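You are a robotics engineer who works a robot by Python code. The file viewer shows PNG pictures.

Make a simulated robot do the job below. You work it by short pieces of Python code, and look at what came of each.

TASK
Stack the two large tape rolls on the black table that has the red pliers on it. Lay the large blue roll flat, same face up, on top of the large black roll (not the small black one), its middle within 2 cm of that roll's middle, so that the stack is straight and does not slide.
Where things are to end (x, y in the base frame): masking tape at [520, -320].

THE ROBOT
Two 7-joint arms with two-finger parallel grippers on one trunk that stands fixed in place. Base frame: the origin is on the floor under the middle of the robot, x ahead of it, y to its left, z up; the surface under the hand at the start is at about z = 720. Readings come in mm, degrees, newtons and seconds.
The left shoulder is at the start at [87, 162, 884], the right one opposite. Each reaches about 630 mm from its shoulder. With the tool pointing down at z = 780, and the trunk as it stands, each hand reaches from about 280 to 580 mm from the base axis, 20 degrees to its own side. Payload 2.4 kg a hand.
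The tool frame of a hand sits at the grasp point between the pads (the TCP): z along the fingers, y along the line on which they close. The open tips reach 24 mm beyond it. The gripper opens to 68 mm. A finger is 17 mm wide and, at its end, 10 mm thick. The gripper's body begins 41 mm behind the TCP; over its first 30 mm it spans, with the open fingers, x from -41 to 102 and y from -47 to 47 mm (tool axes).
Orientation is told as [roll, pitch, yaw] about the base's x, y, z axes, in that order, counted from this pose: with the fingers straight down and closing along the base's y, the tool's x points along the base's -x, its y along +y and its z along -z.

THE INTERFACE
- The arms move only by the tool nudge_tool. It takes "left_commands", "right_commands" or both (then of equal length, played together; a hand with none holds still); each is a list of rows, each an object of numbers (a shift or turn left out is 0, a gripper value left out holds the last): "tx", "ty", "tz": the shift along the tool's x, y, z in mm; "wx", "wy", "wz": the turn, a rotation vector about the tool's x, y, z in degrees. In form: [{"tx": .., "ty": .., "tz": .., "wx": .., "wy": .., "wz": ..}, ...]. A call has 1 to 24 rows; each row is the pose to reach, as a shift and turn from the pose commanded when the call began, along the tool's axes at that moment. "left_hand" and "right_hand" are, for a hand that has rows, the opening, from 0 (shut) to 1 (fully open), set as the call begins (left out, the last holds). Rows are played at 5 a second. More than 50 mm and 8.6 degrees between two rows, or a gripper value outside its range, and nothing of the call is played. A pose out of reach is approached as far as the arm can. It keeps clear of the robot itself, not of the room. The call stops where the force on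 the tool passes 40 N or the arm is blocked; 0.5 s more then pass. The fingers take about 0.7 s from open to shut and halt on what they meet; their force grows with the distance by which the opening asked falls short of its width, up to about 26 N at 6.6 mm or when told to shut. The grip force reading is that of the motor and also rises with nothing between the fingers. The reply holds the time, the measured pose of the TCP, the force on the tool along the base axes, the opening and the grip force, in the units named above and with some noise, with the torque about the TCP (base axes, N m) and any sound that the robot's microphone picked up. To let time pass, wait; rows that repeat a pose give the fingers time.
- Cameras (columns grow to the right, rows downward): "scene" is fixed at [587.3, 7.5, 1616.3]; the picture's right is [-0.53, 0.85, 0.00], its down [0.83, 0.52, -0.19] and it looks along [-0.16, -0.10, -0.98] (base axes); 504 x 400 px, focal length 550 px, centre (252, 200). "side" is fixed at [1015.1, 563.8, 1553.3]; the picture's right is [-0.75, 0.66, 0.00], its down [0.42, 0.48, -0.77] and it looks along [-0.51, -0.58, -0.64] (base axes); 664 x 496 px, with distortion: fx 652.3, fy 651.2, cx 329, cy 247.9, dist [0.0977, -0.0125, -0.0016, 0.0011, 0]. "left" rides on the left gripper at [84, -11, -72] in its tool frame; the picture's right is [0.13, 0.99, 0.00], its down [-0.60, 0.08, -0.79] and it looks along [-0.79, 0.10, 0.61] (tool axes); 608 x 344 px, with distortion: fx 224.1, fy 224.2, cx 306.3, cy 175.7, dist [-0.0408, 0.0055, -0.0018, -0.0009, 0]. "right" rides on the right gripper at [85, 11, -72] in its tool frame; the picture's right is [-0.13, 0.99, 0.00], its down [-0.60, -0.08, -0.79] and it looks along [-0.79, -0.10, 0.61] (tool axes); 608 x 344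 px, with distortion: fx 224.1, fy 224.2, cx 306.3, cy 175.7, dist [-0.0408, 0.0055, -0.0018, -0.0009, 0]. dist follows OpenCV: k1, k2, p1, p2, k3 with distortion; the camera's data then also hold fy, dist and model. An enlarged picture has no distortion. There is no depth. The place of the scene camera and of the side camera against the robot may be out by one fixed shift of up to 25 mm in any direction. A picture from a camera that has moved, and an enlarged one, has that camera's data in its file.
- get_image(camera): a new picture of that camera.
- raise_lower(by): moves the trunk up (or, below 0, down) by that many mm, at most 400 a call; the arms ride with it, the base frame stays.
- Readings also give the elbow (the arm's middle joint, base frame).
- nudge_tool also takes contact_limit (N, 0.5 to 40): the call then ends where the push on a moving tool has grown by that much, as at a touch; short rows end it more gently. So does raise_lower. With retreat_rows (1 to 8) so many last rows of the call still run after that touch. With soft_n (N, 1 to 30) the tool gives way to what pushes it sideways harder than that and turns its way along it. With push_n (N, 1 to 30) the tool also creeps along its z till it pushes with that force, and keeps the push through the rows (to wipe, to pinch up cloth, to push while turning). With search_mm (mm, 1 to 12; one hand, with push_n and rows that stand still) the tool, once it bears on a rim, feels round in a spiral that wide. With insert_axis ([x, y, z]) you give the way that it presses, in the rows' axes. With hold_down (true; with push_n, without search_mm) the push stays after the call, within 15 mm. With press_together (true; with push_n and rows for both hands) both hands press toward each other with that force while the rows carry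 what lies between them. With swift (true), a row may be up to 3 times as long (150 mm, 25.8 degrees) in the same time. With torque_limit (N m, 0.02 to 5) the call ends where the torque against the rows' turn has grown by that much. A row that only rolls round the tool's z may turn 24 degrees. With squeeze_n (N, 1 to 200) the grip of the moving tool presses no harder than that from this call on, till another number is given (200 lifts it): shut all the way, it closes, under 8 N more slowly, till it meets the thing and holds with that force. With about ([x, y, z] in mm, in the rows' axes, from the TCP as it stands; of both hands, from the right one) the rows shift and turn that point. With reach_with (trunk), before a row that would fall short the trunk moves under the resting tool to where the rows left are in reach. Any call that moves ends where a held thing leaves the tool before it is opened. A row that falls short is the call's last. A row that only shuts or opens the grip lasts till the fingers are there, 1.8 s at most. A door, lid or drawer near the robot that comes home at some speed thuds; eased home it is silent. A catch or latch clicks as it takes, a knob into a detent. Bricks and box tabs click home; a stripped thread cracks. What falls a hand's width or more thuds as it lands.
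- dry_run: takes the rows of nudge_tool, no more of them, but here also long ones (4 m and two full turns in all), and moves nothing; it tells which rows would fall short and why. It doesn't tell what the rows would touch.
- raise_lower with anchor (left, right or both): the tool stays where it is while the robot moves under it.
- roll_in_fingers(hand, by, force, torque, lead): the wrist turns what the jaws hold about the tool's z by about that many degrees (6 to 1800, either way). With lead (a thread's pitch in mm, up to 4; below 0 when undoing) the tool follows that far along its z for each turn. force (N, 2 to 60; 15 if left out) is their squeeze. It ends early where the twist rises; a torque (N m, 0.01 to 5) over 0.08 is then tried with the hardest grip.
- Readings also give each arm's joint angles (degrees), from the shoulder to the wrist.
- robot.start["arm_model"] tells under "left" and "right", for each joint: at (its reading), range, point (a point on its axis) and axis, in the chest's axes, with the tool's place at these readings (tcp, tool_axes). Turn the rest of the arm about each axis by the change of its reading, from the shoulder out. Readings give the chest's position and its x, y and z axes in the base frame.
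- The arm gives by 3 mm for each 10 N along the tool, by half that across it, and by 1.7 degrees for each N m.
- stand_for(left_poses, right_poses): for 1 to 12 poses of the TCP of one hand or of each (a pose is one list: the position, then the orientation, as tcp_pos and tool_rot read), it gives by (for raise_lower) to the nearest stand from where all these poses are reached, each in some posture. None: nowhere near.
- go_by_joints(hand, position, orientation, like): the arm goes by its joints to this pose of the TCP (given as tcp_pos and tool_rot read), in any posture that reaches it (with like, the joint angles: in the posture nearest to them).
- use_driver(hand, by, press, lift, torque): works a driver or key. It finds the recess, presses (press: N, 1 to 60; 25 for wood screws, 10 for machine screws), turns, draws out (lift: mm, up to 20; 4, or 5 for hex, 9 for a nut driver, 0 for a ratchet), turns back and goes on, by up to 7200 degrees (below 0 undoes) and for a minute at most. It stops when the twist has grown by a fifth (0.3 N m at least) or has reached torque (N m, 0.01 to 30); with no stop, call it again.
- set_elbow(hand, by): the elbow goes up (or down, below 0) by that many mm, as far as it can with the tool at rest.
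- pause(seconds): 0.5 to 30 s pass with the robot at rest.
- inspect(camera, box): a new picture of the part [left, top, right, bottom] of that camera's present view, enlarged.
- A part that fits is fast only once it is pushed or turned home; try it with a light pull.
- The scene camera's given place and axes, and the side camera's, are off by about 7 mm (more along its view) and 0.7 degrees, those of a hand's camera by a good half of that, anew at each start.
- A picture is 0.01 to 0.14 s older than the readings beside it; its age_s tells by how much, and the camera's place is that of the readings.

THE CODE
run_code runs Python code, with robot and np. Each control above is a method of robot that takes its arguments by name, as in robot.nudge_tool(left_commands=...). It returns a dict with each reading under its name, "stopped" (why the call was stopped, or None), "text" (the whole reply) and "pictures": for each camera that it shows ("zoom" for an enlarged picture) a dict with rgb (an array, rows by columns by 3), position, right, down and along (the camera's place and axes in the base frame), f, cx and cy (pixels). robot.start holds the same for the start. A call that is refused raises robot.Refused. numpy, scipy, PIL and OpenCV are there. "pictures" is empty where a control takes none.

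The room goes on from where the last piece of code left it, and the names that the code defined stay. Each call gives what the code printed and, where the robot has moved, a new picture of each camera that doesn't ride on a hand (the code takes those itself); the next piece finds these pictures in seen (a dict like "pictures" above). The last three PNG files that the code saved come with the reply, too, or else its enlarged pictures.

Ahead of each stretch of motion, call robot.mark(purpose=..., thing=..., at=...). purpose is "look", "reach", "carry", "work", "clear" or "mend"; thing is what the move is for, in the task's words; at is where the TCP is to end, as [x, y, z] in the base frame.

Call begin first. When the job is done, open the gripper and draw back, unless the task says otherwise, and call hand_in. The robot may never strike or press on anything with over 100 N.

Request:
begin()

```text
The code runs in /workdir/runs/start0.
t: 0.0
left_tcp_pos: [326.5, 27.2, 997.7]
left_tool_rot: [-0.1, 0.2, 0.2]
left_wrist_force: [0.8, 0.7, 0.3]
left_moment: [0.0, 0.01, -0.01]
left_width: 68.0
left_gripper_force: 0.1
left_joint angles: [151.8, 17.1, -83.1, 78.4, -47.6, 115.1, -105.9]
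left_elbow: [248.3, 208.4, 1055.7]
right_tcp_pos: [349.2, -230.8, 965.5]
right_tool_rot: [0.0, 0.1, -0.2]
right_wrist_force: [0.3, -0.5, 0.4]
right_moment: [0.02, 0.03, 0.04]
right_width: 68.0
right_gripper_force: 0.0
right_joint angles: [165.8, 51.3, -113.1, 89.2, -53.8, 115.4, -141.3]
right_elbow: [179.7, -332.4, 1024.1]
trunk travel left (down, up): [-102.0, 747.0]
chest position: [72.5, -1.7, 889.2]
chest axes: [[0.9605, 0.0005, -0.2783], [-0.0002, 1.0, 0.0013], [0.2783, -0.0012, 0.9605]]
at 0 s; pictures: scene, side
```

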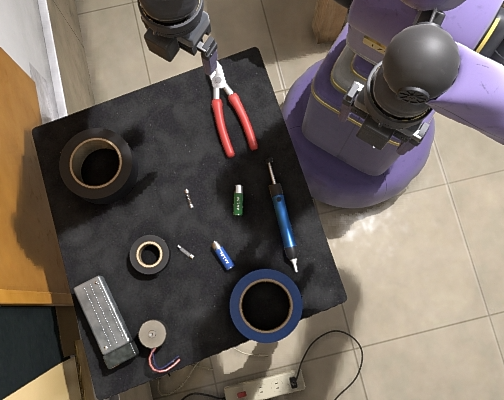

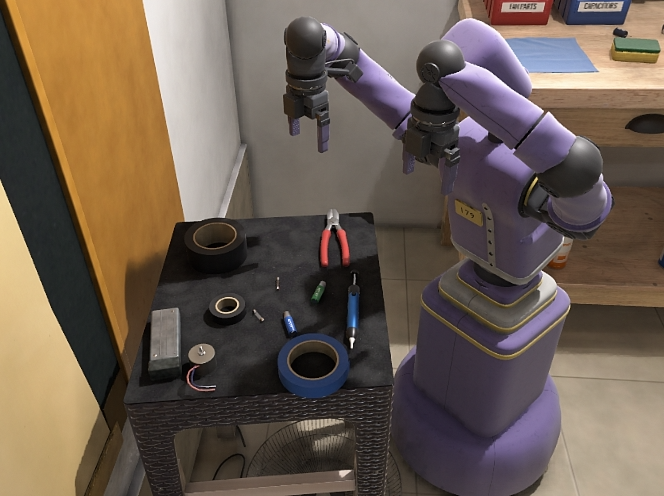

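```python
from PIL import Image
import json
print(robot.start.keys())
print(robot.start['arm_model'])
for k,p in robot.start['pictures'].items():
    print(k,{a:b for a,b in p.items() if a!='rgb'})
Z={}
def zoom(cam,box,name):
    r=robot.inspect(camera=cam,box=box)
    p=r['pictures']['zoom']; Z[name]=p
    Image.fromarray(p['rgb']).save(name+'.png')
    print(name,p['rgb'].shape,{a:b for a,b in p.items() if a!='rgb'})
    return p
zoom('scene',[216,256,316,356],'sc_blue')
zoom('scene',[48,116,148,216],'sc_black')
zoom('side',[264,315,364,415],'si_blue')
zoom('side',[166,195,266,295],'si_black')
```

```text
dict_keys(['stopped', 'text', 't', 'left_tcp_pos', 'left_tool_rot', 'left_wrist_force', 'left_moment', 'left_width', 'left_gripper_force', 'left_joint angles', 'left_elbow', 'right_tcp_pos', 'right_tool_rot', 'right_wrist_force', 'right_moment', 'right_width', 'right_gripper_force', 'right_joint angles', 'right_elbow', 'trunk travel left (down, up)', 'chest position', 'chest axes', 'pictures', 'arm_model'])
{'left': {'at': [151.78, 17.14, -83.11, 78.4, -47.57, 115.08, -105.9], 'range': [[-66.0, 170.0], [-23.0, 147.0], [-147.0, 147.0], [2.0, 144.0], [-164.0, 164.0], [-115.0, 115.0], [-172.0, 172.0]], 'point': [[15.0, 102.2, -0.8], [15.0, 163.4, -0.9], [47.1, 184.6, 59.7], [122.7, 209.2, 209.4], [142.5, 160.4, 263.2], [160.5, 29.8, 335.2], [176.0, 29.7, 282.4]], 'axis': [[-0.0004, -1.0, 0.0012], [-0.8839, 0.0009, 0.4677], [-0.4471, -0.2956, -0.8442], [0.894, -0.1155, -0.433], [-0.1198, 0.8695, -0.4791], [0.9219, 0.2765, 0.2714], [-0.2829, 0.002, 0.9591]], 'slides': [False, False, False, False, False, False, False], 'tcp': [207.4, 29.5, 175.9], 'tool_axes': [[-0.9591, -0.0027, -0.2829], [-0.002, 1.0, -0.0027], [0.2829, -0.002, -0.9591]]}, 'right': {'at': [165.78, 51.29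, -113.09, 89.18, -53.79, 115.45, -141.33], 'range': [[-66.0, 170.0], [-23.0, 147.0], [-147.0, 147.0], [2.0, 144.0], [-164.0, 164.0], [-115.0, 115.0], [-172.0, 172.0]], 'point': [[14.9, -100.0, -0.5], [14.9, -161.1, -0.5], [25.6, -217.1, 43.2], [65.2, -332.5, 160.7], [108.2, -313.3, 219.6], [191.6, -228.5, 311.3], [207.1, -228.6, 258.5]], 'axis': [[-0.0004, -1.0, 0.0012], [0.9707, -0.0006, -0.2401], [0.1499, -0.7797, 0.608], [-0.8193, 0.2462, 0.5177], [0.5554, 0.5645, 0.6106], [-0.5985, 0.7812, -0.1777], [0.2826, -0.0017, -0.9592]], 'slides': [False, False, False, False, False, False, False], 'tcp': [238.5, -228.8, 152.0], 'tool_axes': [[-0.9592, 0.0007, -0.2827], [0.0011, 1.0, -0.0014], [0.2826, -0.0017, -0.9592]]}}
scene {'position': array([ 587.3,    7.5, 1616.3]), 'right': array([-0.5258,  0.8506,  0.    ]), 'down': array([ 0.835 ,  0.5162, -0.1906]), 'along': array([-0.1621, -0.1002, -0.9817]), 'f': 549.5, 'cx': 252.0, 'cy': 200.0, 'age_s': 0.031}
right {'position': array([ 263.9, -218.9, 1039.8]), 'right': array([ 1.290e-01,  9.917e-01, -6.000e-04]), 'down': array([ 0.6059, -0.0784,  0.7917]), 'along': array([ 0.785 , -0.1025, -0.611 ]), 'f': 224.1, 'cx': 306.3, 'cy': 175.7, 'fy': 224.2, 'dist': array([-0.0408,  0.0055, -0.0018, -0.0009,  0.    ]), 'model': 'radial', 'age_s': 0.034}
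left {'position': array([ 241.4,   14.7, 1070.5]), 'right': array([-0.1316,  0.9913,  0.0024]), 'down': array([0.6044, 0.0782, 0.7929]), 'along': array([ 0.7858,  0.1058, -0.6094]), 'f': 224.1, 'cx': 306.3, 'cy': 175.7, 'fy': 224.2, 'dist': array([-0.0408,  0.0055, -0.0018, -0.0009,  0.    ]), 'model': 'radial', 'age_s': 0.048}
side {'position': array([1015.1,  563.8, 1553.3]), 'right': array([-0.7517,  0.6595,  0.    ]), 'down': array([ 0.4198,  0.4785, -0.7713]), 'along': array([-0.5086, -0.5798, -0.6365]), 'f': 652.3, 'cx': 329.0, 'cy': 247.9, 'fy': 651.2, 'dist': array([ 0.0977, -0.0125, -0.0016,  0.0011,  0.    ]), 'model': 'radial', 'age_s': 0.048}
sc_blue (400, 504, 3) {'position': array([ 587.3,    7.5, 1616.3]), 'right': array([-0.5258,  0.8506,  0.    ]), 'down': array([ 0.835 ,  0.5162, -0.1906]), 'along': array([-0.1621, -0.1002, -0.9817]), 'f': 2198.0, 'cx': 196.0, 'cy': -224.0, 'age_s': 0.031}
sc_black (400, 504, 3) {'position': array([ 587.3,    7.5, 1616.3]), 'right': array([-0.5258,  0.8506,  0.    ]), 'down': array([ 0.835 ,  0.5162, -0.1906]), 'along': array([-0.1621, -0.1002, -0.9817]), 'f': 2198.0, 'cx': 868.0, 'cy': 336.0, 'age_s': 0.031}
si_blue (498, 664, 3) {'position': array([1015.1,  563.8, 1553.3]), 'right': array([-0.7517,  0.6595,  0.    ]), 'down': array([ 0.4198,  0.4785, -0.7713]), 'along': array([-0.5086, -0.5798, -0.6365]), 'f': 3268.1, 'cx': 406.8, 'cy': -336.3, 'age_s': 0.048}
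si_black (498, 664, 3) {'position': array([1015.1,  563.8, 1553.3]), 'right': array([-0.7517,  0.6595,  0.    ]), 'down': array([ 0.4198,  0.4785, -0.7713]), 'along': array([-0.5086, -0.5798, -0.6365]), 'f': 3247.4, 'cx': 892.1, 'cy': 263.1, 'age_s': 0.048}
at 0 s; pictures: sc_black.png, si_blue.png, si_black.png
```

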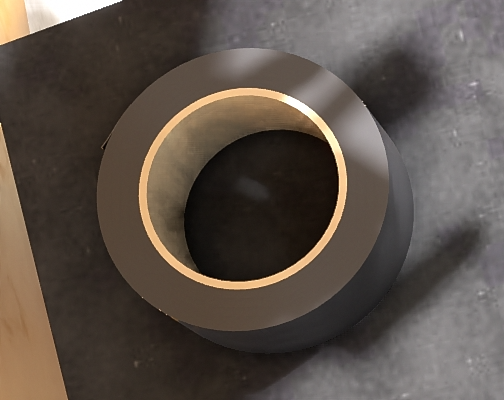

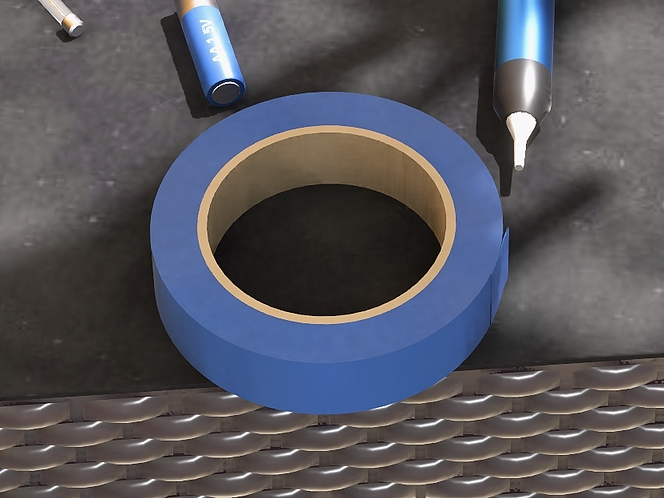

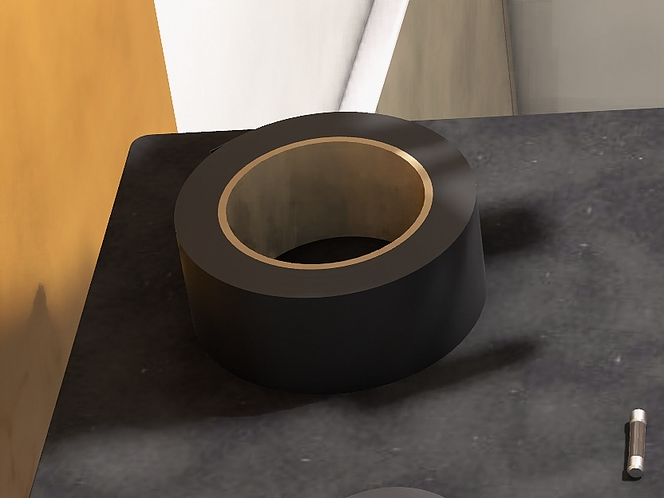

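View /workdir/runs/start0/sc_blue.png

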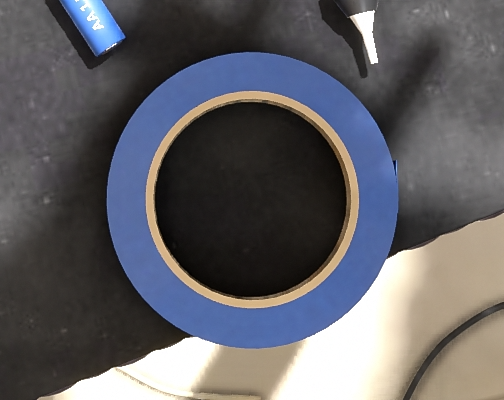

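```python
H0={}
for c in ['left','right']:
    p=robot.get_image(camera=c)['pictures'][c]; H0[c]=p
    Image.fromarray(p['rgb']).resize((1216,688),Image.LANCZOS).save(c+'0.png')
```

```text
at 0 s; pictures: left0.png, right0.png
```

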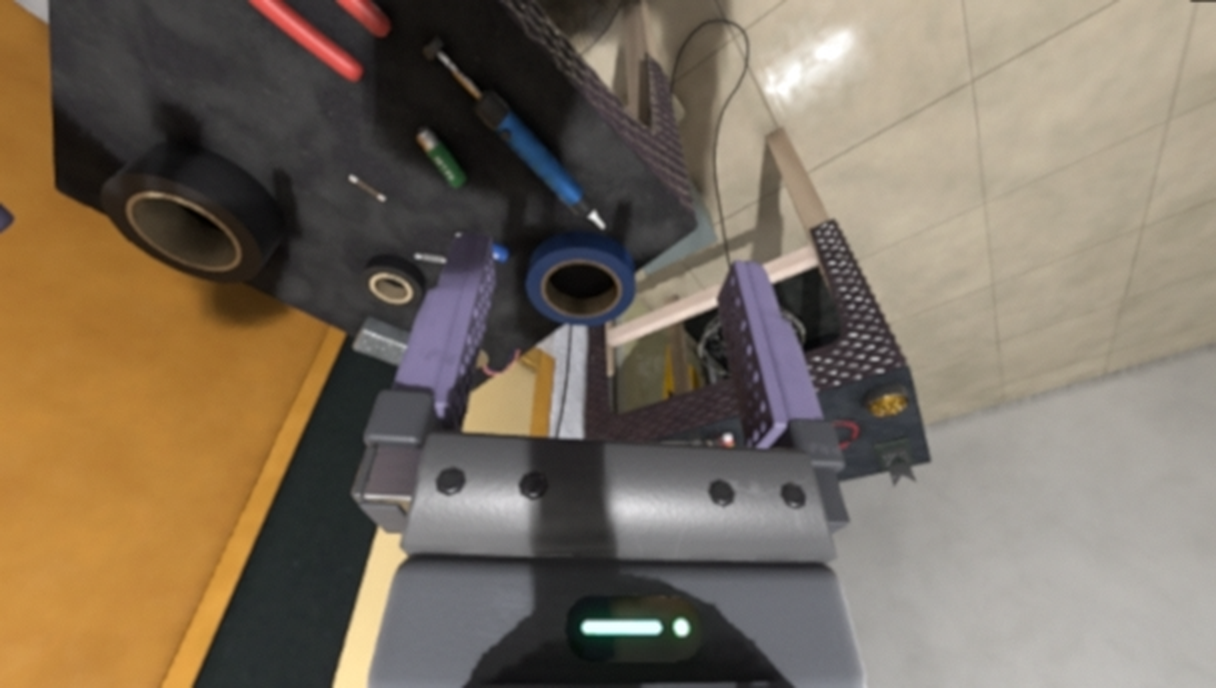

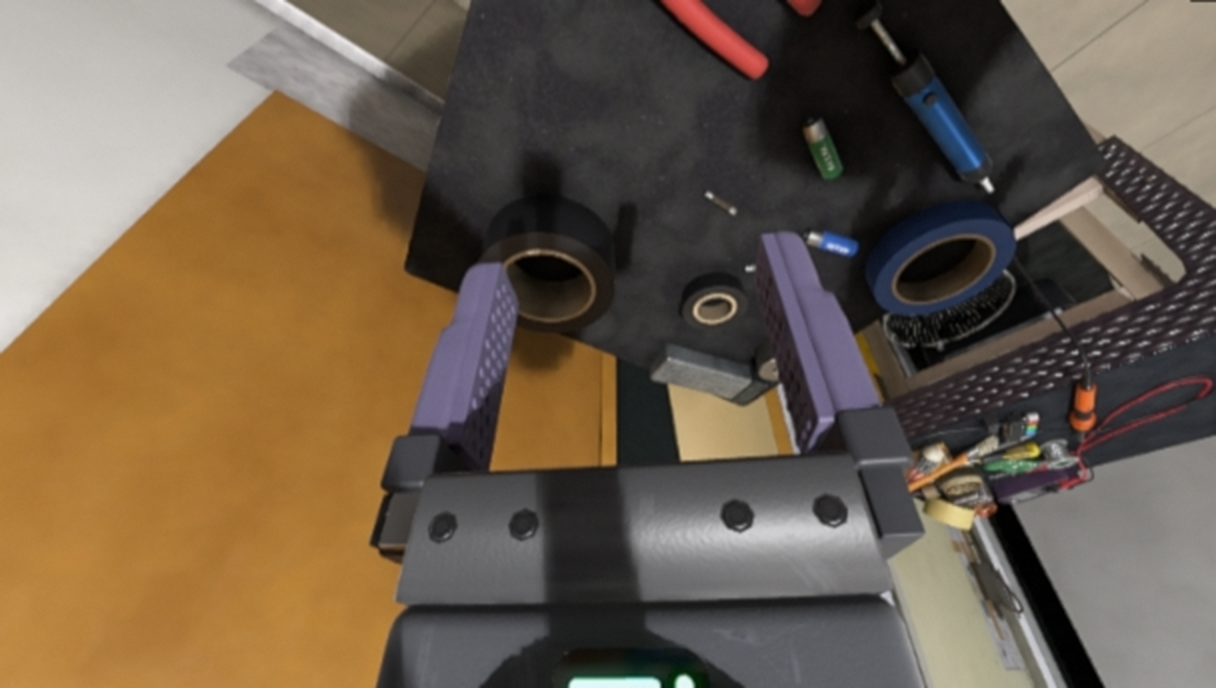

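```python
zoom('right',[420,90,520,170],'r_blue')
zoom('left',[250,105,330,175],'l_blue')
zoom('right',[230,90,320,175],'r_black')
zoom('left',[45,65,145,145],'l_black')
a=np.vstack([np.hstack([Z['r_blue']['rgb'],Z['l_blue']['rgb']]),np.hstack([Z['r_black']['rgb'],Z['l_black']['rgb']])])
Image.fromarray(a).save('m.png')
```

```text
r_blue (346, 608, 3) {'position': array([ 263.9, -218.9, 1039.8]), 'right': array([ 1.290e-01,  9.917e-01, -6.000e-04]), 'down': array([ 0.6059, -0.0784,  0.7917]), 'along': array([ 0.785 , -0.1025, -0.611 ]), 'f': 930.1, 'cx': -397.1, 'cy': 368.2, 'age_s': 0.034}
l_blue (346, 608, 3) {'position': array([ 241.4,   14.7, 1070.5]), 'right': array([-0.1316,  0.9913,  0.0024]), 'down': array([0.6044, 0.0782, 0.7929]), 'along': array([ 0.7858,  0.1058, -0.6094]), 'f': 1102.3, 'cx': 384.5, 'cy': 348.9, 'age_s': 0.048}
r_black (346, 608, 3) {'position': array([ 263.9, -218.9, 1039.8]), 'right': array([ 1.290e-01,  9.917e-01, -6.000e-04]), 'down': array([ 0.6059, -0.0784,  0.7917]), 'along': array([ 0.785 , -0.1025, -0.611 ]), 'f': 904.6, 'cx': 431.2, 'cy': 348.3, 'age_s': 0.034}
l_black (346, 608, 3) {'position': array([ 241.4,   14.7, 1070.5]), 'right': array([-0.1316,  0.9913,  0.0024]), 'down': array([0.6044, 0.0782, 0.7929]), 'along': array([ 0.7858,  0.1058, -0.6094]), 'f': 913.8, 'cx': 1199.4, 'cy': 472.1, 'age_s': 0.048}
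at 0 s; pictures: r_black.png, l_black.png, m.png
```

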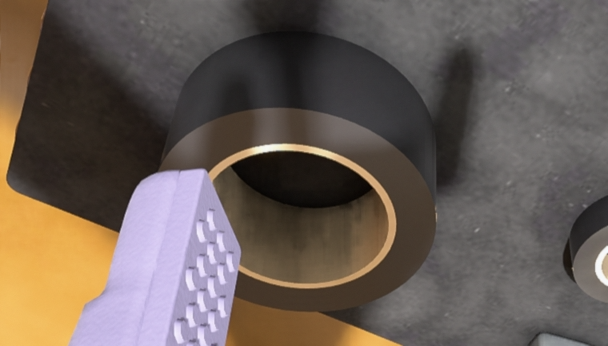

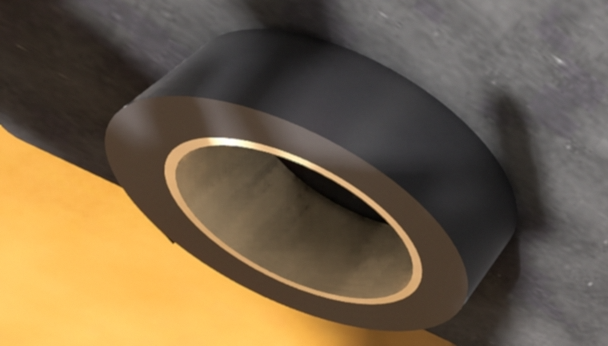

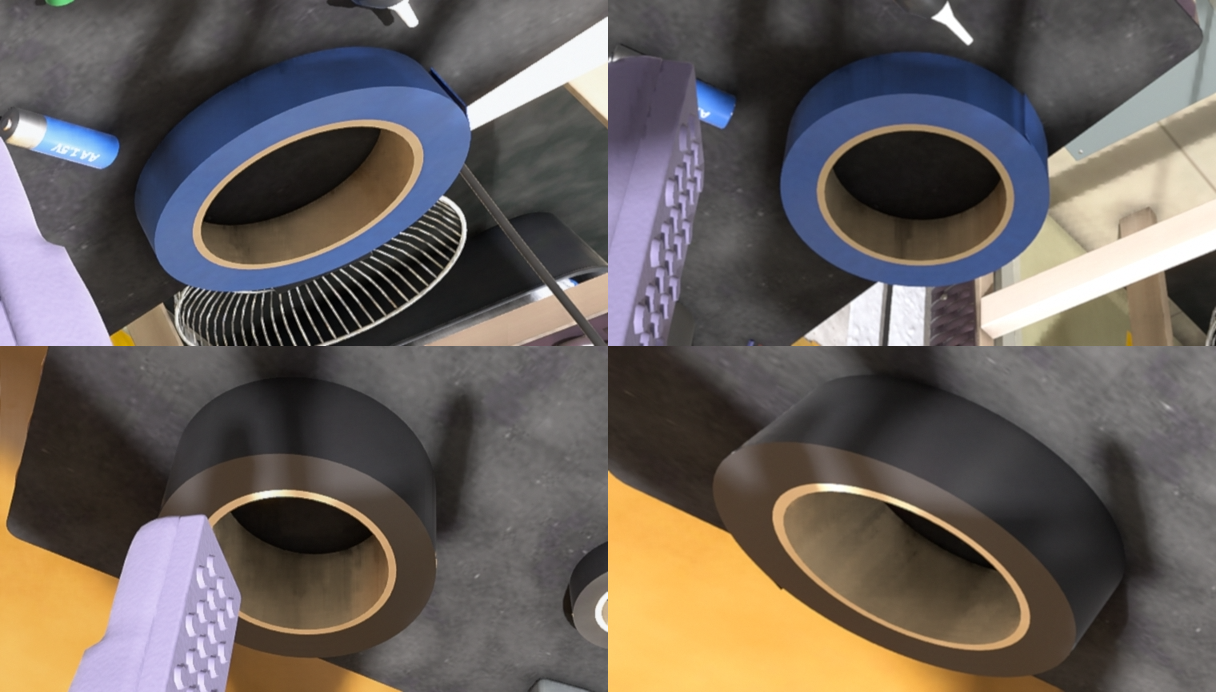

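```python
import cv2
from scipy.optimize import least_squares
from scipy.ndimage import map_coordinates, gaussian_filter
def ray(p,u,v):
    u=np.asarray(u,float);v=np.asarray(v,float)
    d=p['along']+((u-p['cx'])/p['f'])[...,None]*p['right']+((v-p['cy'])/p['f'])[...,None]*p['down']
    return d
def onz(p,u,v,z):
    d=ray(p,u,v); t=(z-p['position'][2])/d[...,2]
    return p['position']+t[...,None]*d
def proj(p,X):
    d=np.asarray(X,float)-p['position']; w=d@p['along']
    return np.stack([p['cx']+p['f']*(d@p['right'])/w,p['cy']+p['f']*(d@p['down'])/w],-1)
def edge(p,pts,sign=-1,w=5,mask=None):
    # pts: rough points on the ellipse; refine on gradient of red-ish channel (falls outward)
    im=p['rgb'].astype(float); ch=gaussian_filter(im[...,0],0.7)
    pts=np.array(pts,np.float32)
    for it in range(3):
        (cx,cy),(a,b),an=cv2.fitEllipse(pts.astype(np.float32))
        th=np.linspace(0,2*np.pi,120,endpoint=False); an=np.radians(an)
        R=np.array([[np.cos(an),-np.sin(an)],[np.sin(an),np.cos(an)]])
        e=np.c_[a/2*np.cos(th),b/2*np.sin(th)]@R.T+[cx,cy]
        n=np.c_[np.cos(th)/a,np.sin(th)/b]@R.T; n/=np.linalg.norm(n,axis=1)[:,None]
        s=np.arange(-w,w+.01,.1); out=[]
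        for q,m in zip(e,n):
            if mask and not mask(q): continue
            L=q+s[:,None]*m
            g=np.gradient(map_coordinates(ch,[L[:,1],L[:,0]],order=3,mode='nearest'))*sign
            out.append(L[np.argmax(g)])
        pts=np.array(out); w=max(2,w-2)
    return pts
rough={'sc_blue':[(252,91),(146,200),(252,308),(359,200),(177,123),(327,276)],
'si_blue':[(326,125),(197,222),(326,324),(456,222),(235,153),(418,294)],
'r_blue':[(360,119),(193,238),(250,269),(423,158),(260,151),(345,240)],
'l_blue':[(305,124),(209,192),(305,265),(406,195),(240,143),(375,246)],
'sc_black':[(246,88),(139,192),(240,290),(347,185),(171,118),(315,259)],
'si_black':[(335,136),(218,212),(315,269),(433,193),(260,154),(400,243)],
'r_black':[(288,143),(396,222),(310,289),(209,170),(365,171),(368,272),(245,274)],
'l_black':[(220,138),(165,172),(365,304),(422,268),(330,171),(250,266)]}
E={}
ims=[]
for k,r in rough.items():
    mask=(lambda q: not(q[0]<250 and q[1]>160)) if k=='r_black' else None
    E[k]=edge(Z[k],r,mask=mask)
def circ(P):
    A=np.c_[2*P[:,0],2*P[:,1],np.ones(len(P))]; s=np.linalg.lstsq(A,(P[:,:2]**2).sum(1),rcond=None)[0]
    r=np.sqrt(s[2]+s[0]**2+s[1]**2)
    return s[0],s[1],r,np.std(np.hypot(P[:,0]-s[0],P[:,1]-s[1]))
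for o,zs in [('blue',[735,740,745,750,755]),('black',[760,765,770,775,780])]:
    for z in zs:
        print(o,z,[(c,np.round(circ(onz(Z[c+'_'+o],E[c+'_'+o][:,0],E[c+'_'+o][:,1],z)),1).tolist()) for c in ['sc','si','r','l']])
```

```text
blue 735 [('sc', [574.2, 25.3, 42.0, 0.0]), ('si', [569.3, 15.8, 42.1, 0.1]), ('r', [576.1, 46.9, 42.9, 0.0]), ('l', [575.0, 26.8, 41.7, 0.1])]
blue 740 [('sc', [574.3, 25.2, 41.8, 0.0]), ('si', [572.0, 19.1, 41.9, 0.1]), ('r', [571.0, 42.5, 42.2, 0.0]), ('l', [570.0, 26.6, 41.1, 0.1])]
blue 745 [('sc', [574.4, 25.1, 41.5, 0.0]), ('si', [574.8, 22.4, 41.6, 0.1]), ('r', [565.8, 38.1, 41.5, 0.0]), ('l', [565.0, 26.4, 40.5, 0.1])]
blue 750 [('sc', [574.5, 25.0, 41.3, 0.0]), ('si', [577.5, 25.8, 41.4, 0.1]), ('r', [560.7, 33.8, 40.8, 0.0]), ('l', [560.0, 26.2, 39.8, 0.1])]
blue 755 [('sc', [574.5, 24.9, 41.1, 0.0]), ('si', [580.2, 29.1, 41.1, 0.1]), ('r', [555.6, 29.4, 40.1, 0.0]), ('l', [555.1, 26.1, 39.2, 0.1])]
black 760 [('sc', [526.4, -325.9, 41.8, 0.0]), ('si', [523.3, -334.6, 41.9, 0.1]), ('r', [528.0, -311.8, 42.6, 0.0]), ('l', [525.5, -321.1, 41.7, 0.1])]
black 765 [('sc', [526.7, -323.9, 41.6, 0.0]), ('si', [526.4, -328.9, 41.6, 0.1]), ('r', [523.3, -310.1, 41.9, 0.0]), ('l', [520.9, -315.7, 41.0, 0.1])]
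black 770 [('sc', [527.1, -322.0, 41.3, 0.0]), ('si', [529.5, -323.2, 41.3, 0.1]), ('r', [518.6, -308.4, 41.1, 0.0]), ('l', [516.3, -310.3, 40.3, 0.1])]
black 775 [('sc', [527.4, -320.0, 41.1, 0.0]), ('si', [532.6, -317.6, 41.1, 0.1]), ('r', [513.9, -306.8, 40.4, 0.0]), ('l', [511.7, -304.9, 39.7, 0.1])]
black 780 [('sc', [527.8, -318.1, 40.9, 0.0]), ('si', [535.7, -311.9, 40.8, 0.1]), ('r', [509.1, -305.1, 39.6, 0.0]), ('l', [507.2, -299.5, 39.0, 0.1])]
at 0 s; pictures: none, as the robot has not moved
```

```python
from scipy.spatial.transform import Rotation as Rot, Slerp
R0=np.diag([-1.,1,-1])
def Rof(rpy): return Rot.from_euler('xyz',rpy,degrees=True).as_matrix()@R0
# bundle with priors
def adj(p,dp,dr):
    q=dict(p); M=Rot.from_rotvec(np.radians(dr)).as_matrix()
    q['position']=p['position']+dp
    for a in ['right','down','along']: q[a]=M@p[a]
    return q
cams=['sc','si','r','l']
def res(x):
    out=[]; sh=x[32:35]
    for i,c in enumerate(cams):
        dp=x[8+6*i:11+6*i]; dr=x[11+6*i:14+6*i]
        fixed=c in('sc','si')
        out+=list(dp/(5 if fixed else 2.5))+list(dr/(0.5 if fixed else 0.3))
        for j,o in enumerate(['blue','black']):
            cx,cy,cz,r=x[4*j:4*j+4]; k=c+'_'+o
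            P=onz(adj(Z[k],dp+(sh if fixed else 0),dr),E[k][::6,0],E[k][::6,1],cz)
            out+=list((np.hypot(P[:,0]-cx,P[:,1]-cy)-r)/0.2)
    return np.array(out+list(sh/12))
x0=np.r_[567,28,745,41,520,-317,768,41,np.zeros(27)]
s=least_squares(res,x0); print(np.round(s.x,1)); print(np.sqrt(np.diag(np.linalg.inv(s.jac.T@s.jac)))[:8].round(1))
B=s.x
def A(k):
    i=cams.index(k.split('_')[0]); return adj(Z[k],B[8+6*i:11+6*i]+(B[32:35] if i<2 else 0),B[11+6*i:14+6*i])
for k,j,pts in [('sc_blue',0,[(107,200),(252,52),(252,348),(155,200),(252,100)]),('sc_black',1,[(97,192),(245,48),(240,331),(147,192)])]:
    P=onz(A(k),*np.array(pts).T,B[4*j+2]); print(k,np.hypot(P[:,0]-B[4*j],P[:,1]-B[4*j+1]).round(1))
for k,j,pts in [('si_blue',0,[(330,414),(330,184)]),('si_black',1,[(335,393),(345,237)]),('l_blue',0,[(307,52),(307,219)]),('r_black',1,[(300,31),(310,208)])]:
  for z in [715,720,725]:
    P=onz(A(k),*np.array(pts).T,z); print(k,z,np.hypot(P[:,0]-B[4*j],P[:,1]-B[4*j+1]).round(1))
print('pump tip',onz(A('sc_blue'),373,63,730),'battery end',onz(A('sc_blue'),112,48,728))
for yaw in [-45,-60,-68]:
    u=np.array([-np.sin(np.radians(yaw)),np.cos(np.radians(yaw))])
    g=B[:2]-47.5*u; q=B[4:6]-47.5*u
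    print(yaw,g,q,robot.stand_for(right_poses=[[*g,749,0,0,yaw],[*g,800,0,0,yaw],[*q,797,0,0,yaw],[*q,850,0,0,yaw]])['text'])
```

```text
[ 5.676e+02  3.170e+01  7.433e+02  4.110e+01  5.201e+02 -3.122e+02
  7.665e+02  4.100e+01  1.300e+00  2.000e+00 -7.000e-01  0.000e+00
 -1.000e-01 -1.000e-01 -3.100e+00 -1.200e+00 -1.000e+00 -2.000e-01
 -2.000e-01 -2.000e-01  2.800e+00 -2.500e+00 -4.200e+00  0.000e+00
  0.000e+00 -3.000e-01 -2.400e+00  2.300e+00  4.600e+00  3.000e-01
  1.000e-01  2.000e-01 -1.020e+01  4.500e+00 -1.010e+01]
[2.9 2.2 3.1 0.3 2.7 2.6 3.  0.3]
sc_blue [55.7 56.  56.  37.3 37.4]
sc_black [57.2 57.4 57.7 37.5]
si_blue 715 [53.7 40.6]
si_blue 720 [57.5 36.2]
si_blue 725 [61.3 31.7]
si_black 715 [53.3 41.6]
si_black 720 [59.  35.4]
si_black 725 [64.7 29.1]
l_blue 715 [53.4 40.8]
l_blue 720 [57.2 35.6]
l_blue 725 [61.  30.5]
r_black 715 [55.1 41.2]
r_black 720 [58.4 36.4]
r_black 725 [61.7 31.7]
pump tip [497.43559882  45.4597654  730.        ] battery end [546.50592996 -45.73259929 728.        ]
-45 [534.01064463  -1.92599545] [ 486.48068691 -345.73807356] by: None
-60 [526.46201005   7.91157665] [ 478.93205234 -335.90050145] by: None
-68 [523.55698364  13.86776347] [ 476.02702593 -329.94431464] by: None
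at 0 s; pictures: scene, side
```

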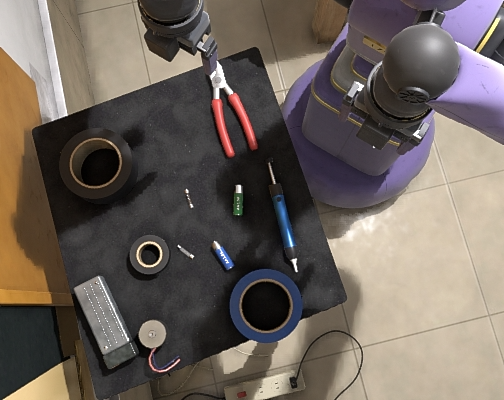

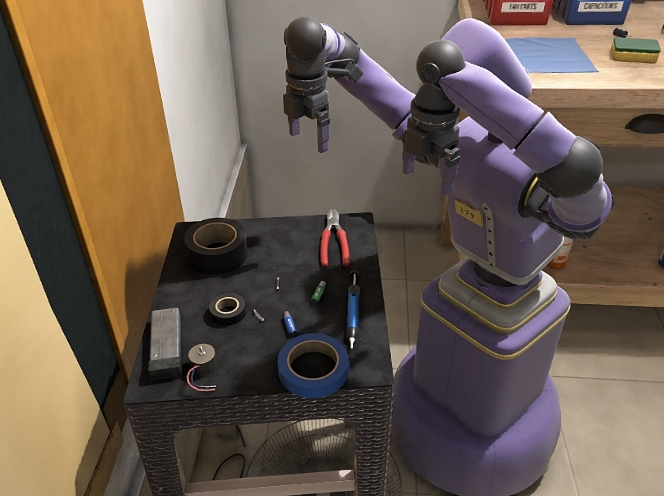

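```python
np.set_printoptions(suppress=True,precision=2)
cur_p=np.array(robot.start['right_tcp_pos']); cur_R=Rof(robot.start['right_tool_rot'])
def rows(poses,p0=None,Rr=None):
    p0=cur_p if p0 is None else p0; Rr=cur_R if Rr is None else Rr
    out=[]
    for p,R in poses:
        t=Rr.T@(np.asarray(p)-p0); w=Rot.from_matrix(Rr.T@R).as_rotvec(degrees=True)
        out.append(dict(zip(['tx','ty','tz','wx','wy','wz'],map(float,np.r_[t,w]))))
    return out
for yaw in [-15,-30,-45,-60]:
  for pitch in [0,-8,-12,-16,-20]:
    u=np.array([-np.sin(np.radians(yaw)),np.cos(np.radians(yaw)),0])
    R=Rof([0,pitch,yaw])
    g=np.r_[B[:2],733]-46.7*u-R[:,2]*14
    r=robot.dry_run(right_commands=rows([(g+[0,0,60],R),(g+[0,0,30],R),(g,R)]))
    print(yaw,pitch,g,R[:,2],r['text'].replace('\n',' | '))
```

```text
-15 0 [555.51 -13.45 747.  ] [ 0.  0. -1.] right hand would fall short: row 1, 2, 3 (row 1: the arm is stretched; short by 57.0 mm and 2.0 degrees; no clear posture reaches the last pose from here; it does with the tool turned by [15.0, -26.0, 0.0] degrees about the base axes; with reach_with the robot looks for a place from which the rows are in reach)
-15 -8 [553.63 -12.94 746.86] [ 0.13 -0.04 -0.99] right hand would fall short: row 1, 2, 3 (row 1: the arm is stretched; short by 25.0 mm and 1.0 degrees; the last pose is in reach with the trunk moved by -50.0 mm; with reach_with the robot looks for a place from which the rows are in reach)
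-15 -12 [552.7  -12.69 746.69] [ 0.2  -0.05 -0.98] right hand would fall short: row 1 (row 1: the arm is stretched; short by 9.0 mm and 1.0 degrees; another posture of the arm reaches the last pose; with reach_with the robot looks for a place from which the rows are in reach)
-15 -16 [551.78 -12.45 746.46] [ 0.27 -0.07 -0.96] every row is in reach
-15 -20 [550.89 -12.21 746.16] [ 0.33 -0.09 -0.94] every row is in reach
-30 0 [544.25  -8.78 747.  ] [ 0.  0. -1.] right hand would fall short: row 1, 2, 3 (row 1: the arm is stretched; short by 43.0 mm and 4.0 degrees; no clear posture reaches the last pose from here; it does with the tool turned by [26.0, -15.0, 0.0] degrees about the base axes; with reach_with the robot looks for a place from which the rows are in reach)
-30 -8 [542.56  -7.81 746.86] [ 0.12 -0.07 -0.99] right hand would fall short: row 1, 2 (row 1: the arm is stretched; short by 17.0 mm and 2.0 degrees; the last pose is in reach with the trunk moved by -50.0 mm; with reach_with the robot looks for a place from which the rows are in reach)
-30 -12 [541.73  -7.33 746.69] [ 0.18 -0.1  -0.98] right hand would fall short: row 1 (row 1: the arm is stretched; short by 5.0 mm and 0.0 degrees; another posture of the arm reaches the last pose; with reach_with the robot looks for a place from which the rows are in reach)
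-30 -16 [540.91  -6.85 746.46] [ 0.24 -0.14 -0.96] every row is in reach
-30 -20 [540.1   -6.39 746.16] [ 0.3  -0.17 -0.94] every row is in reach
-45 0 [534.58  -1.36 747.  ] [ 0.  0. -1.] right hand would fall short: row 1, 2, 3 (row 1: the arm is stretched; short by 33.0 mm and 4.0 degrees; no clear posture reaches the last pose from here; it does with the tool turned by [21.0, -21.0, 0.0] degrees about the base axes; with reach_with the robot looks for a place from which the rows are in reach)
-45 -8 [533.2    0.02 746.86] [ 0.1  -0.1  -0.99] right hand would fall short: row 1, 2 (row 1: the arm is stretched; short by 16.0 mm and 2.0 degrees; the last pose is in reach with the trunk moved by -50.0 mm; with reach_with the robot looks for a place from which the rows are in reach)
-45 -12 [532.52   0.7  746.69] [ 0.15 -0.15 -0.98] right hand would fall short: row 1 (row 1: the arm is stretched; short by 8.0 mm and 1.0 degrees; another posture of the arm reaches the last pose; with reach_with the robot looks for a place from which the rows are in reach)
-45 -16 [531.85   1.37 746.46] [ 0.19 -0.19 -0.96] every row is in reach
-45 -20 [531.19   2.03 746.16] [ 0.24 -0.24 -0.94] every row is in reach
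-60 0 [527.15   8.31 747.  ] [ 0.  0. -1.] right hand would fall short: row 1, 2, 3 (row 1: the arm is stretched; short by 26.0 mm and 5.0 degrees; no clear posture reaches the last pose from here; it does with the tool turned by [8.0, -13.0, 0.0] degrees about the base axes; with reach_with the robot looks for a place from which the rows are in reach)
-60 -8 [526.18  10.   746.86] [ 0.07 -0.12 -0.99] right hand would fall short: row 1, 2, 3 (row 1: the arm is stretched; short by 18.0 mm and 3.0 degrees; the last pose is in reach with the trunk moved by -50.0 mm; with reach_with the robot looks for a place from which the rows are in reach)
-60 -12 [525.7   10.83 746.69] [ 0.1  -0.18 -0.98] right hand would fall short: row 1, 2, 3 (row 1: the arm is stretched; short by 16.0 mm and 3.0 degrees; the last pose is in reach with the trunk moved by -50.0 mm; with reach_with the robot looks for a place from which the rows are in reach)
-60 -16 [525.23  11.65 746.46] [ 0.14 -0.24 -0.96] right hand would fall short: row 1, 2, 3 (row 1: the arm is stretched; short by 13.0 mm and 2.0 degrees; the last pose is in reach with the trunk moved by -50.0 mm; with reach_with the robot looks for a place from which the rows are in reach)
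-60 -20 [524.76  12.46 746.16] [ 0.17 -0.3  -0.94] right hand would fall short: row 1, 2 (row 1: the arm would meet the other arm; short by 14.0 mm and 3.0 degrees; the last pose is in reach with the trunk moved by -50.0 mm; with reach_with the robot looks for a place from which the rows are in reach)
at 0 s; pictures: scene, side
```

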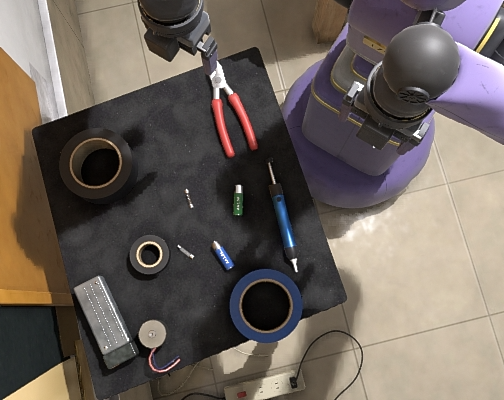

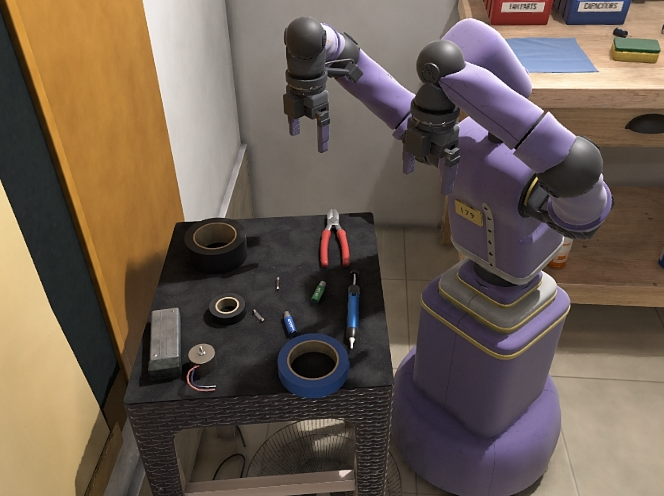

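```python
yaw,pitch=-40,-16
Rg=Rof([0,pitch,yaw]); u=np.array([-np.sin(np.radians(yaw)),np.cos(np.radians(yaw)),0])
def tcp_for(c,z): 
    g=np.r_[c[:2],0]-46.7*u-Rg[:,2]*14; g[2]=z; return g
g=tcp_for(B[:2],747); q=tcp_for(B[4:6],795)
def bez(P,n,Ra,Rb):
    P=np.array(P,float); t=np.linspace(0,1,400)[:,None]
    from math import comb
    m=len(P)-1; C=sum(comb(m,i)*t**i*(1-t)**(m-i)*P[i] for i in range(m+1))
    L=np.r_[0,np.cumsum(np.linalg.norm(np.diff(C,axis=0),axis=1))]
    s=(1-np.cos(np.pi*np.arange(1,n+1)/n))/2
    sl=Slerp([0,1],Rot.from_matrix([Ra,Rb]))
    return [(np.array([np.interp(a*L[-1],L,C[:,k]) for k in range(3)]),sl(min(1,a)).as_matrix()) for a in s]
pre=g+[0,0,50]
path=bez([cur_p,pre+[-25,-45,70],pre],13,cur_R,Rg)
print(np.linalg.norm(np.diff([cur_p]+[p for p,_ in path],axis=0),axis=1))
d=robot.dry_run(right_commands=rows(path+[(g,Rg),(g+[0,-10,50],Rg),(g+[-10,-100,85],Rg),(q+[10,100,40],Rg),(q+[0,0,25],Rg),(q,Rg),(q+[-20,0,100],Rg)]))
print(d['text'])
if 'every row' in d['text']:
    robot.mark(purpose='reach',thing='large blue roll',at=g.tolist())
    r=robot.nudge_tool(right_commands=rows(path),right_hand=0.62)
    print(r['text'])
    p=robot.get_image(camera='right')['pictures']['right']
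    Image.fromarray(p['rgb']).resize((1216,688),Image.LANCZOS).save('r1.png')
```

```text
[ 4.98 14.65 23.47 30.92 36.58 40.11 41.31 40.1  36.57 30.91 23.45 14.64
  4.98]
every row is in reach
t: 3.1
left_tcp_pos: [325.9, 27.9, 998.6]
left_tool_rot: [-0.1, 0.2, 0.2]
left_wrist_force: [-0.8, 0.4, -0.2]
left_moment: [-0.02, 0.0, 0.0]
left_width: 68.0
left_gripper_force: 0.1
left_joint angles: [152.0, 17.0, -83.0, 78.3, -47.4, 115.2, -105.7]
left_elbow: [247.6, 205.5, 1054.7]
right_tcp_pos: [537.4, 1.1, 796.9]
right_tool_rot: [-0.2, -16.0, -39.5]
right_wrist_force: [0.2, -0.5, -0.2]
right_moment: [0.01, 0.02, -0.02]
right_width: 42.1
right_gripper_force: 0.0
right_joint angles: [124.8, -12.8, -121.6, 30.0, -66.1, 86.1, -102.5]
right_elbow: [305.8, -86.9, 943.2]
right joints allow a turn about the tool's z of: [280.0, -70.0]
trunk travel left (down, up): [-102.0, 747.0]
chest position: [74.1, 1.8, 888.9]
chest axes: [[0.9601, -0.0002, -0.2796], [0.0, 1.0, -0.0006], [0.2796, 0.0006, 0.9601]]
at 3 s; pictures: scene, side, r1.png
```

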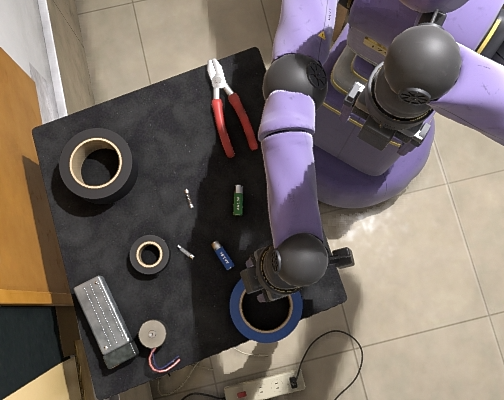

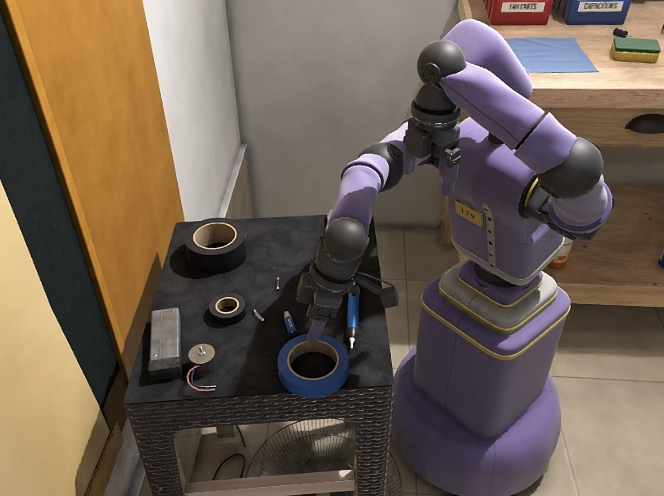

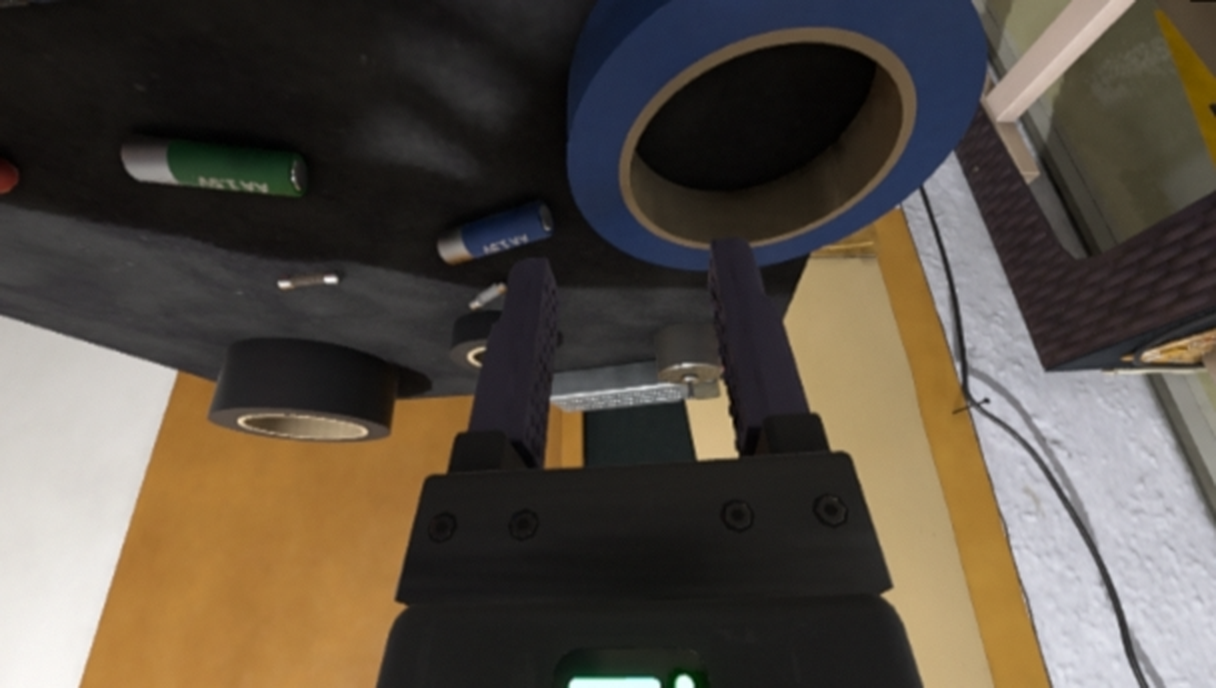

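```python
zoom('right',[240,0,500,170],'r_blue2')
zoom('right',[95,160,210,230],'r_black2')
zoom('side',[264,295,364,405],'si_2')
```

```text
r_blue2 (346, 608, 3) {'position': array([465.3,  74.1, 844.2]), 'right': array([0.73, 0.69, 0.03]), 'down': array([ 0.23, -0.29,  0.93]), 'along': array([ 0.65, -0.67, -0.37]), 'f': 434.7, 'cx': 172.1, 'cy': 356.3, 'age_s': 0.043}
r_black2 (346, 608, 3) {'position': array([465.3,  74.1, 844.2]), 'right': array([0.73, 0.69, 0.03]), 'down': array([ 0.23, -0.29,  0.93]), 'along': array([ 0.65, -0.67, -0.37]), 'f': 1069.3, 'cx': 1056.8, 'cy': 75.3, 'age_s': 0.043}
si_2 (498, 664, 3) {'position': array([1015.1,  563.8, 1553.3]), 'right': array([-0.75,  0.66,  0.  ]), 'down': array([ 0.42,  0.48, -0.77]), 'along': array([-0.51, -0.58, -0.64]), 'f': 2965.8, 'cx': 400.1, 'cy': -214.5, 'age_s': 0.024}
at 3 s; pictures: r_blue2.png, r_black2.png, si_2.png
```

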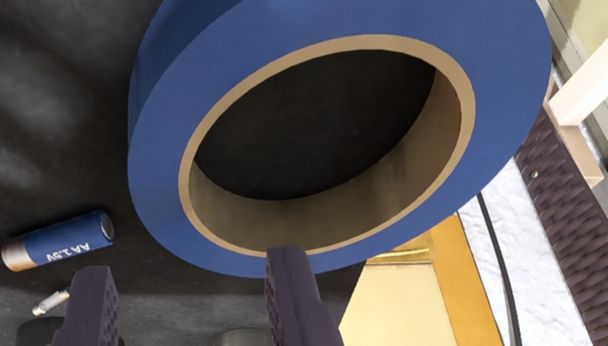

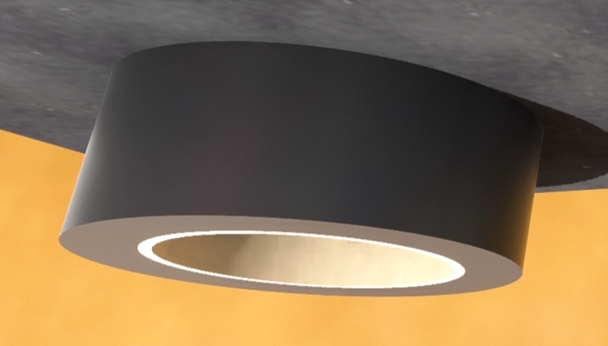

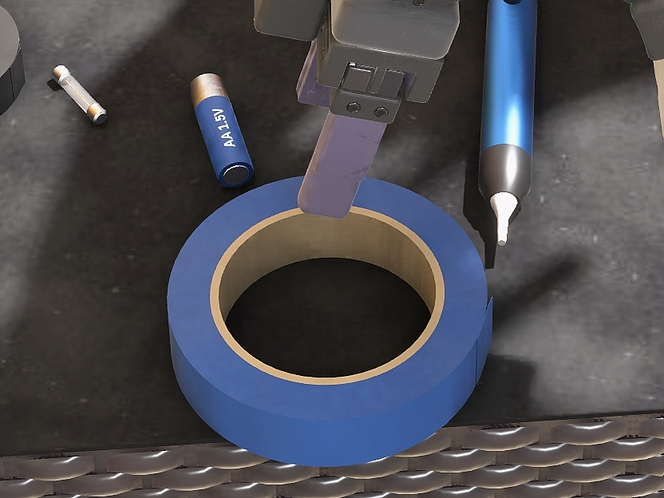

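```python
E['r_blue2']=edge(Z['r_blue2'],[(370,34),(476,110),(179,185),(250,254),(250,77),(400,220),(450,170)],mask=lambda q:not(255<q[0]<320 and q[1]>235))
E['r_black2']=edge(Z['r_black2'],[(138,248),(466,271),(250,230),(350,289),(400,245),(200,273)],w=3)
# camera errors in the camera's own axes, so that they ride with the hand
def adj2(p,dp,dr,sh=0):
    C=np.c_[p['right'],p['down'],p['along']]
    return adj(p,C@dp+sh,C@dr)
def cam(x,k):
    i=cams.index(k.split('_')[0]); return adj2(Z[k],x[8+6*i:11+6*i],x[11+6*i:14+6*i],x[32:35] if i<2 else 0)
p1=np.array(r['right_tcp_pos']);R1=Rof(r['right_tool_rot'])
tips=[('r_blue2',[8.5,-26,24],(94,266)),('r_blue2',[8.5,26,24],(286,247)),('si_2',[0,31,24],(322,215))]
def res2(x,use=True):
    out=[]
    for i in range(4):
        out+=list(x[8+6*i:11+6*i]/(5 if i<2 else 2.5))+list(x[11+6*i:14+6*i]/(0.5 if i<2 else 0.3))
    for k in E:
        j=0 if 'blue' in k else 1; cx,cy,cz,rr=x[4*j:4*j+4]
        P=onz(cam(x,k),E[k][::6,0],E[k][::6,1],cz)
        out+=list((np.hypot(P[:,0]-cx,P[:,1]-cy)-rr)/(5 if k=='r_black2' else 0.7))
    if use:
        for k,t,uv in tips: out+=list((proj(cam(x,k),p1+R1@t)-uv)/4)
    return np.array(out+list(x[32:35]/12))
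for use in [False,True]:
    s=least_squares(res2,x0,args=(use,)); print(s.x[:8],s.x[20:26],s.cost,np.sqrt(np.diag(np.linalg.inv(s.jac.T@s.jac)))[:8])
    for k,t,uv in tips: print(uv,proj(Z[k],p1+R1@t),proj(cam(s.x,k),p1+R1@t))
B2=s.x
for z in [741,744,747]: print(z,np.array(circ(onz(Z['r_blue2'],*E['r_blue2'].T,z))))
for dz in [23,24,25]:
    P=onz(cam(B2,'r_blue2'),[280,350,400],[200,183,141],B2[2]-dz); print(dz,np.hypot(P[:,0]-B2[0],P[:,1]-B2[1]))
```

```text
[ 565.54   26.28  746.38   40.89  517.46 -315.91  769.36   40.88] [-4.33 -0.75  2.08 -0.04 -0.59  0.28] 10.326905170537259 [1.29 1.36 2.01 0.16 1.04 1.16 2.12 0.15]
(94, 266) [ 80.58 256.23] [ 98.63 257.45]
(286, 247) [266.33 236.94] [288.45 236.44]
(322, 215) [349.68 216.37] [322.14 224.71]
[ 565.97   27.17  743.94   41.    516.89 -315.66  767.05   40.96] [-3.4  -3.31  2.27 -0.12 -0.7   0.36] 12.148333822532802 [0.76 0.81 0.9  0.13 0.63 0.73 1.16 0.13]
(94, 266) [ 80.58 256.23] [ 95.91 265.99]
(286, 247) [266.33 236.94] [285.92 245.03]
(322, 215) [349.68 216.37] [321.21 217.97]
741 [575.33  28.48  43.74   0.05]
744 [572.13  29.8   42.47   0.05]
747 [568.94  31.13  41.2    0.05]
23 [35.67 37.5  36.38]
24 [36.83 38.7  37.26]
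25 [38.   39.9  38.16]
at 3 s; pictures: none, as the robot has not moved
```

```python
g=tcp_for(B2[:2],749.0); print(g)
cmd_p,cmd_R=pre.copy(),Rg.copy()
def go(path,**k):
    global cmd_p,cmd_R
    r=robot.nudge_tool(right_commands=rows(path,cmd_p,cmd_R),**k)
    if r['stopped'] is None: cmd_p,cmd_R=np.array(path[-1][0]),path[-1][1]
    else: cmd_p,cmd_R=np.array(r['right_tcp_pos']),Rof(r['right_tool_rot'])
    print('stopped:',r['stopped']); print('\n'.join(l for l in r['text'].split('\n') if not l.startswith(('left','chest','trunk'))))
    return r
robot.mark(purpose='reach',thing='large blue roll',at=g.tolist())
r=go(bez([pre,g+[0,0,25],g],5,Rg,Rg))
if r['stopped'] is None and np.linalg.norm(r['right_wrist_force'])<4:
    r=go([(g,Rg)],right_hand=0)
p=robot.get_image(camera='right')['pictures']['right']
Image.fromarray(p['rgb']).resize((1216,688),Image.LANCZOS).save('r2.png')
zoom('side',[264,295,364,405],'si_3');
```

```text
[533.    -6.13 749.  ]
stopped: None
t: 4.5
right_tcp_pos: [533.7, -4.5, 749.3]
right_tool_rot: [-0.2, -16.0, -39.5]
right_wrist_force: [-0.5, 0.1, 0.5]
right_moment: [-0.02, 0.01, -0.03]
right_width: 42.1
right_gripper_force: 0.2
right_joint angles: [121.9, -8.1, -123.4, 42.0, -68.9, 78.1, -95.4]
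right_elbow: [314.2, -105.7, 936.1]
right joints allow a turn about the tool's z of: [270.0, -70.0]
stopped: None
t: 5.2
right_tcp_pos: [533.4, -4.5, 749.8]
right_tool_rot: [0.0, -16.1, -40.0]
right_wrist_force: [0.1, 0.0, 2.6]
right_mean force: [-0.06, 0.05, 0.99]
right_moment: [-0.04, 0.06, 0.0]
right_width: 18.8
right_gripper_force: 25.5
right_joint angles: [122.1, -7.9, -123.4, 42.4, -69.0, 77.9, -94.7]
right_elbow: [315.4, -107.4, 936.7]
right joints allow a turn about the tool's z of: [270.0, -70.0]
si_3 (498, 664, 3) {'position': array([1015.1,  563.8, 1553.3]), 'right': array([-0.75,  0.66,  0.  ]), 'down': array([ 0.42,  0.48, -0.77]), 'along': array([-0.51, -0.58, -0.64]), 'f': 2965.8, 'cx': 400.1, 'cy': -214.5, 'age_s': 0.047}
at 5 s; pictures: scene, side, r2.png, si_3.png
```

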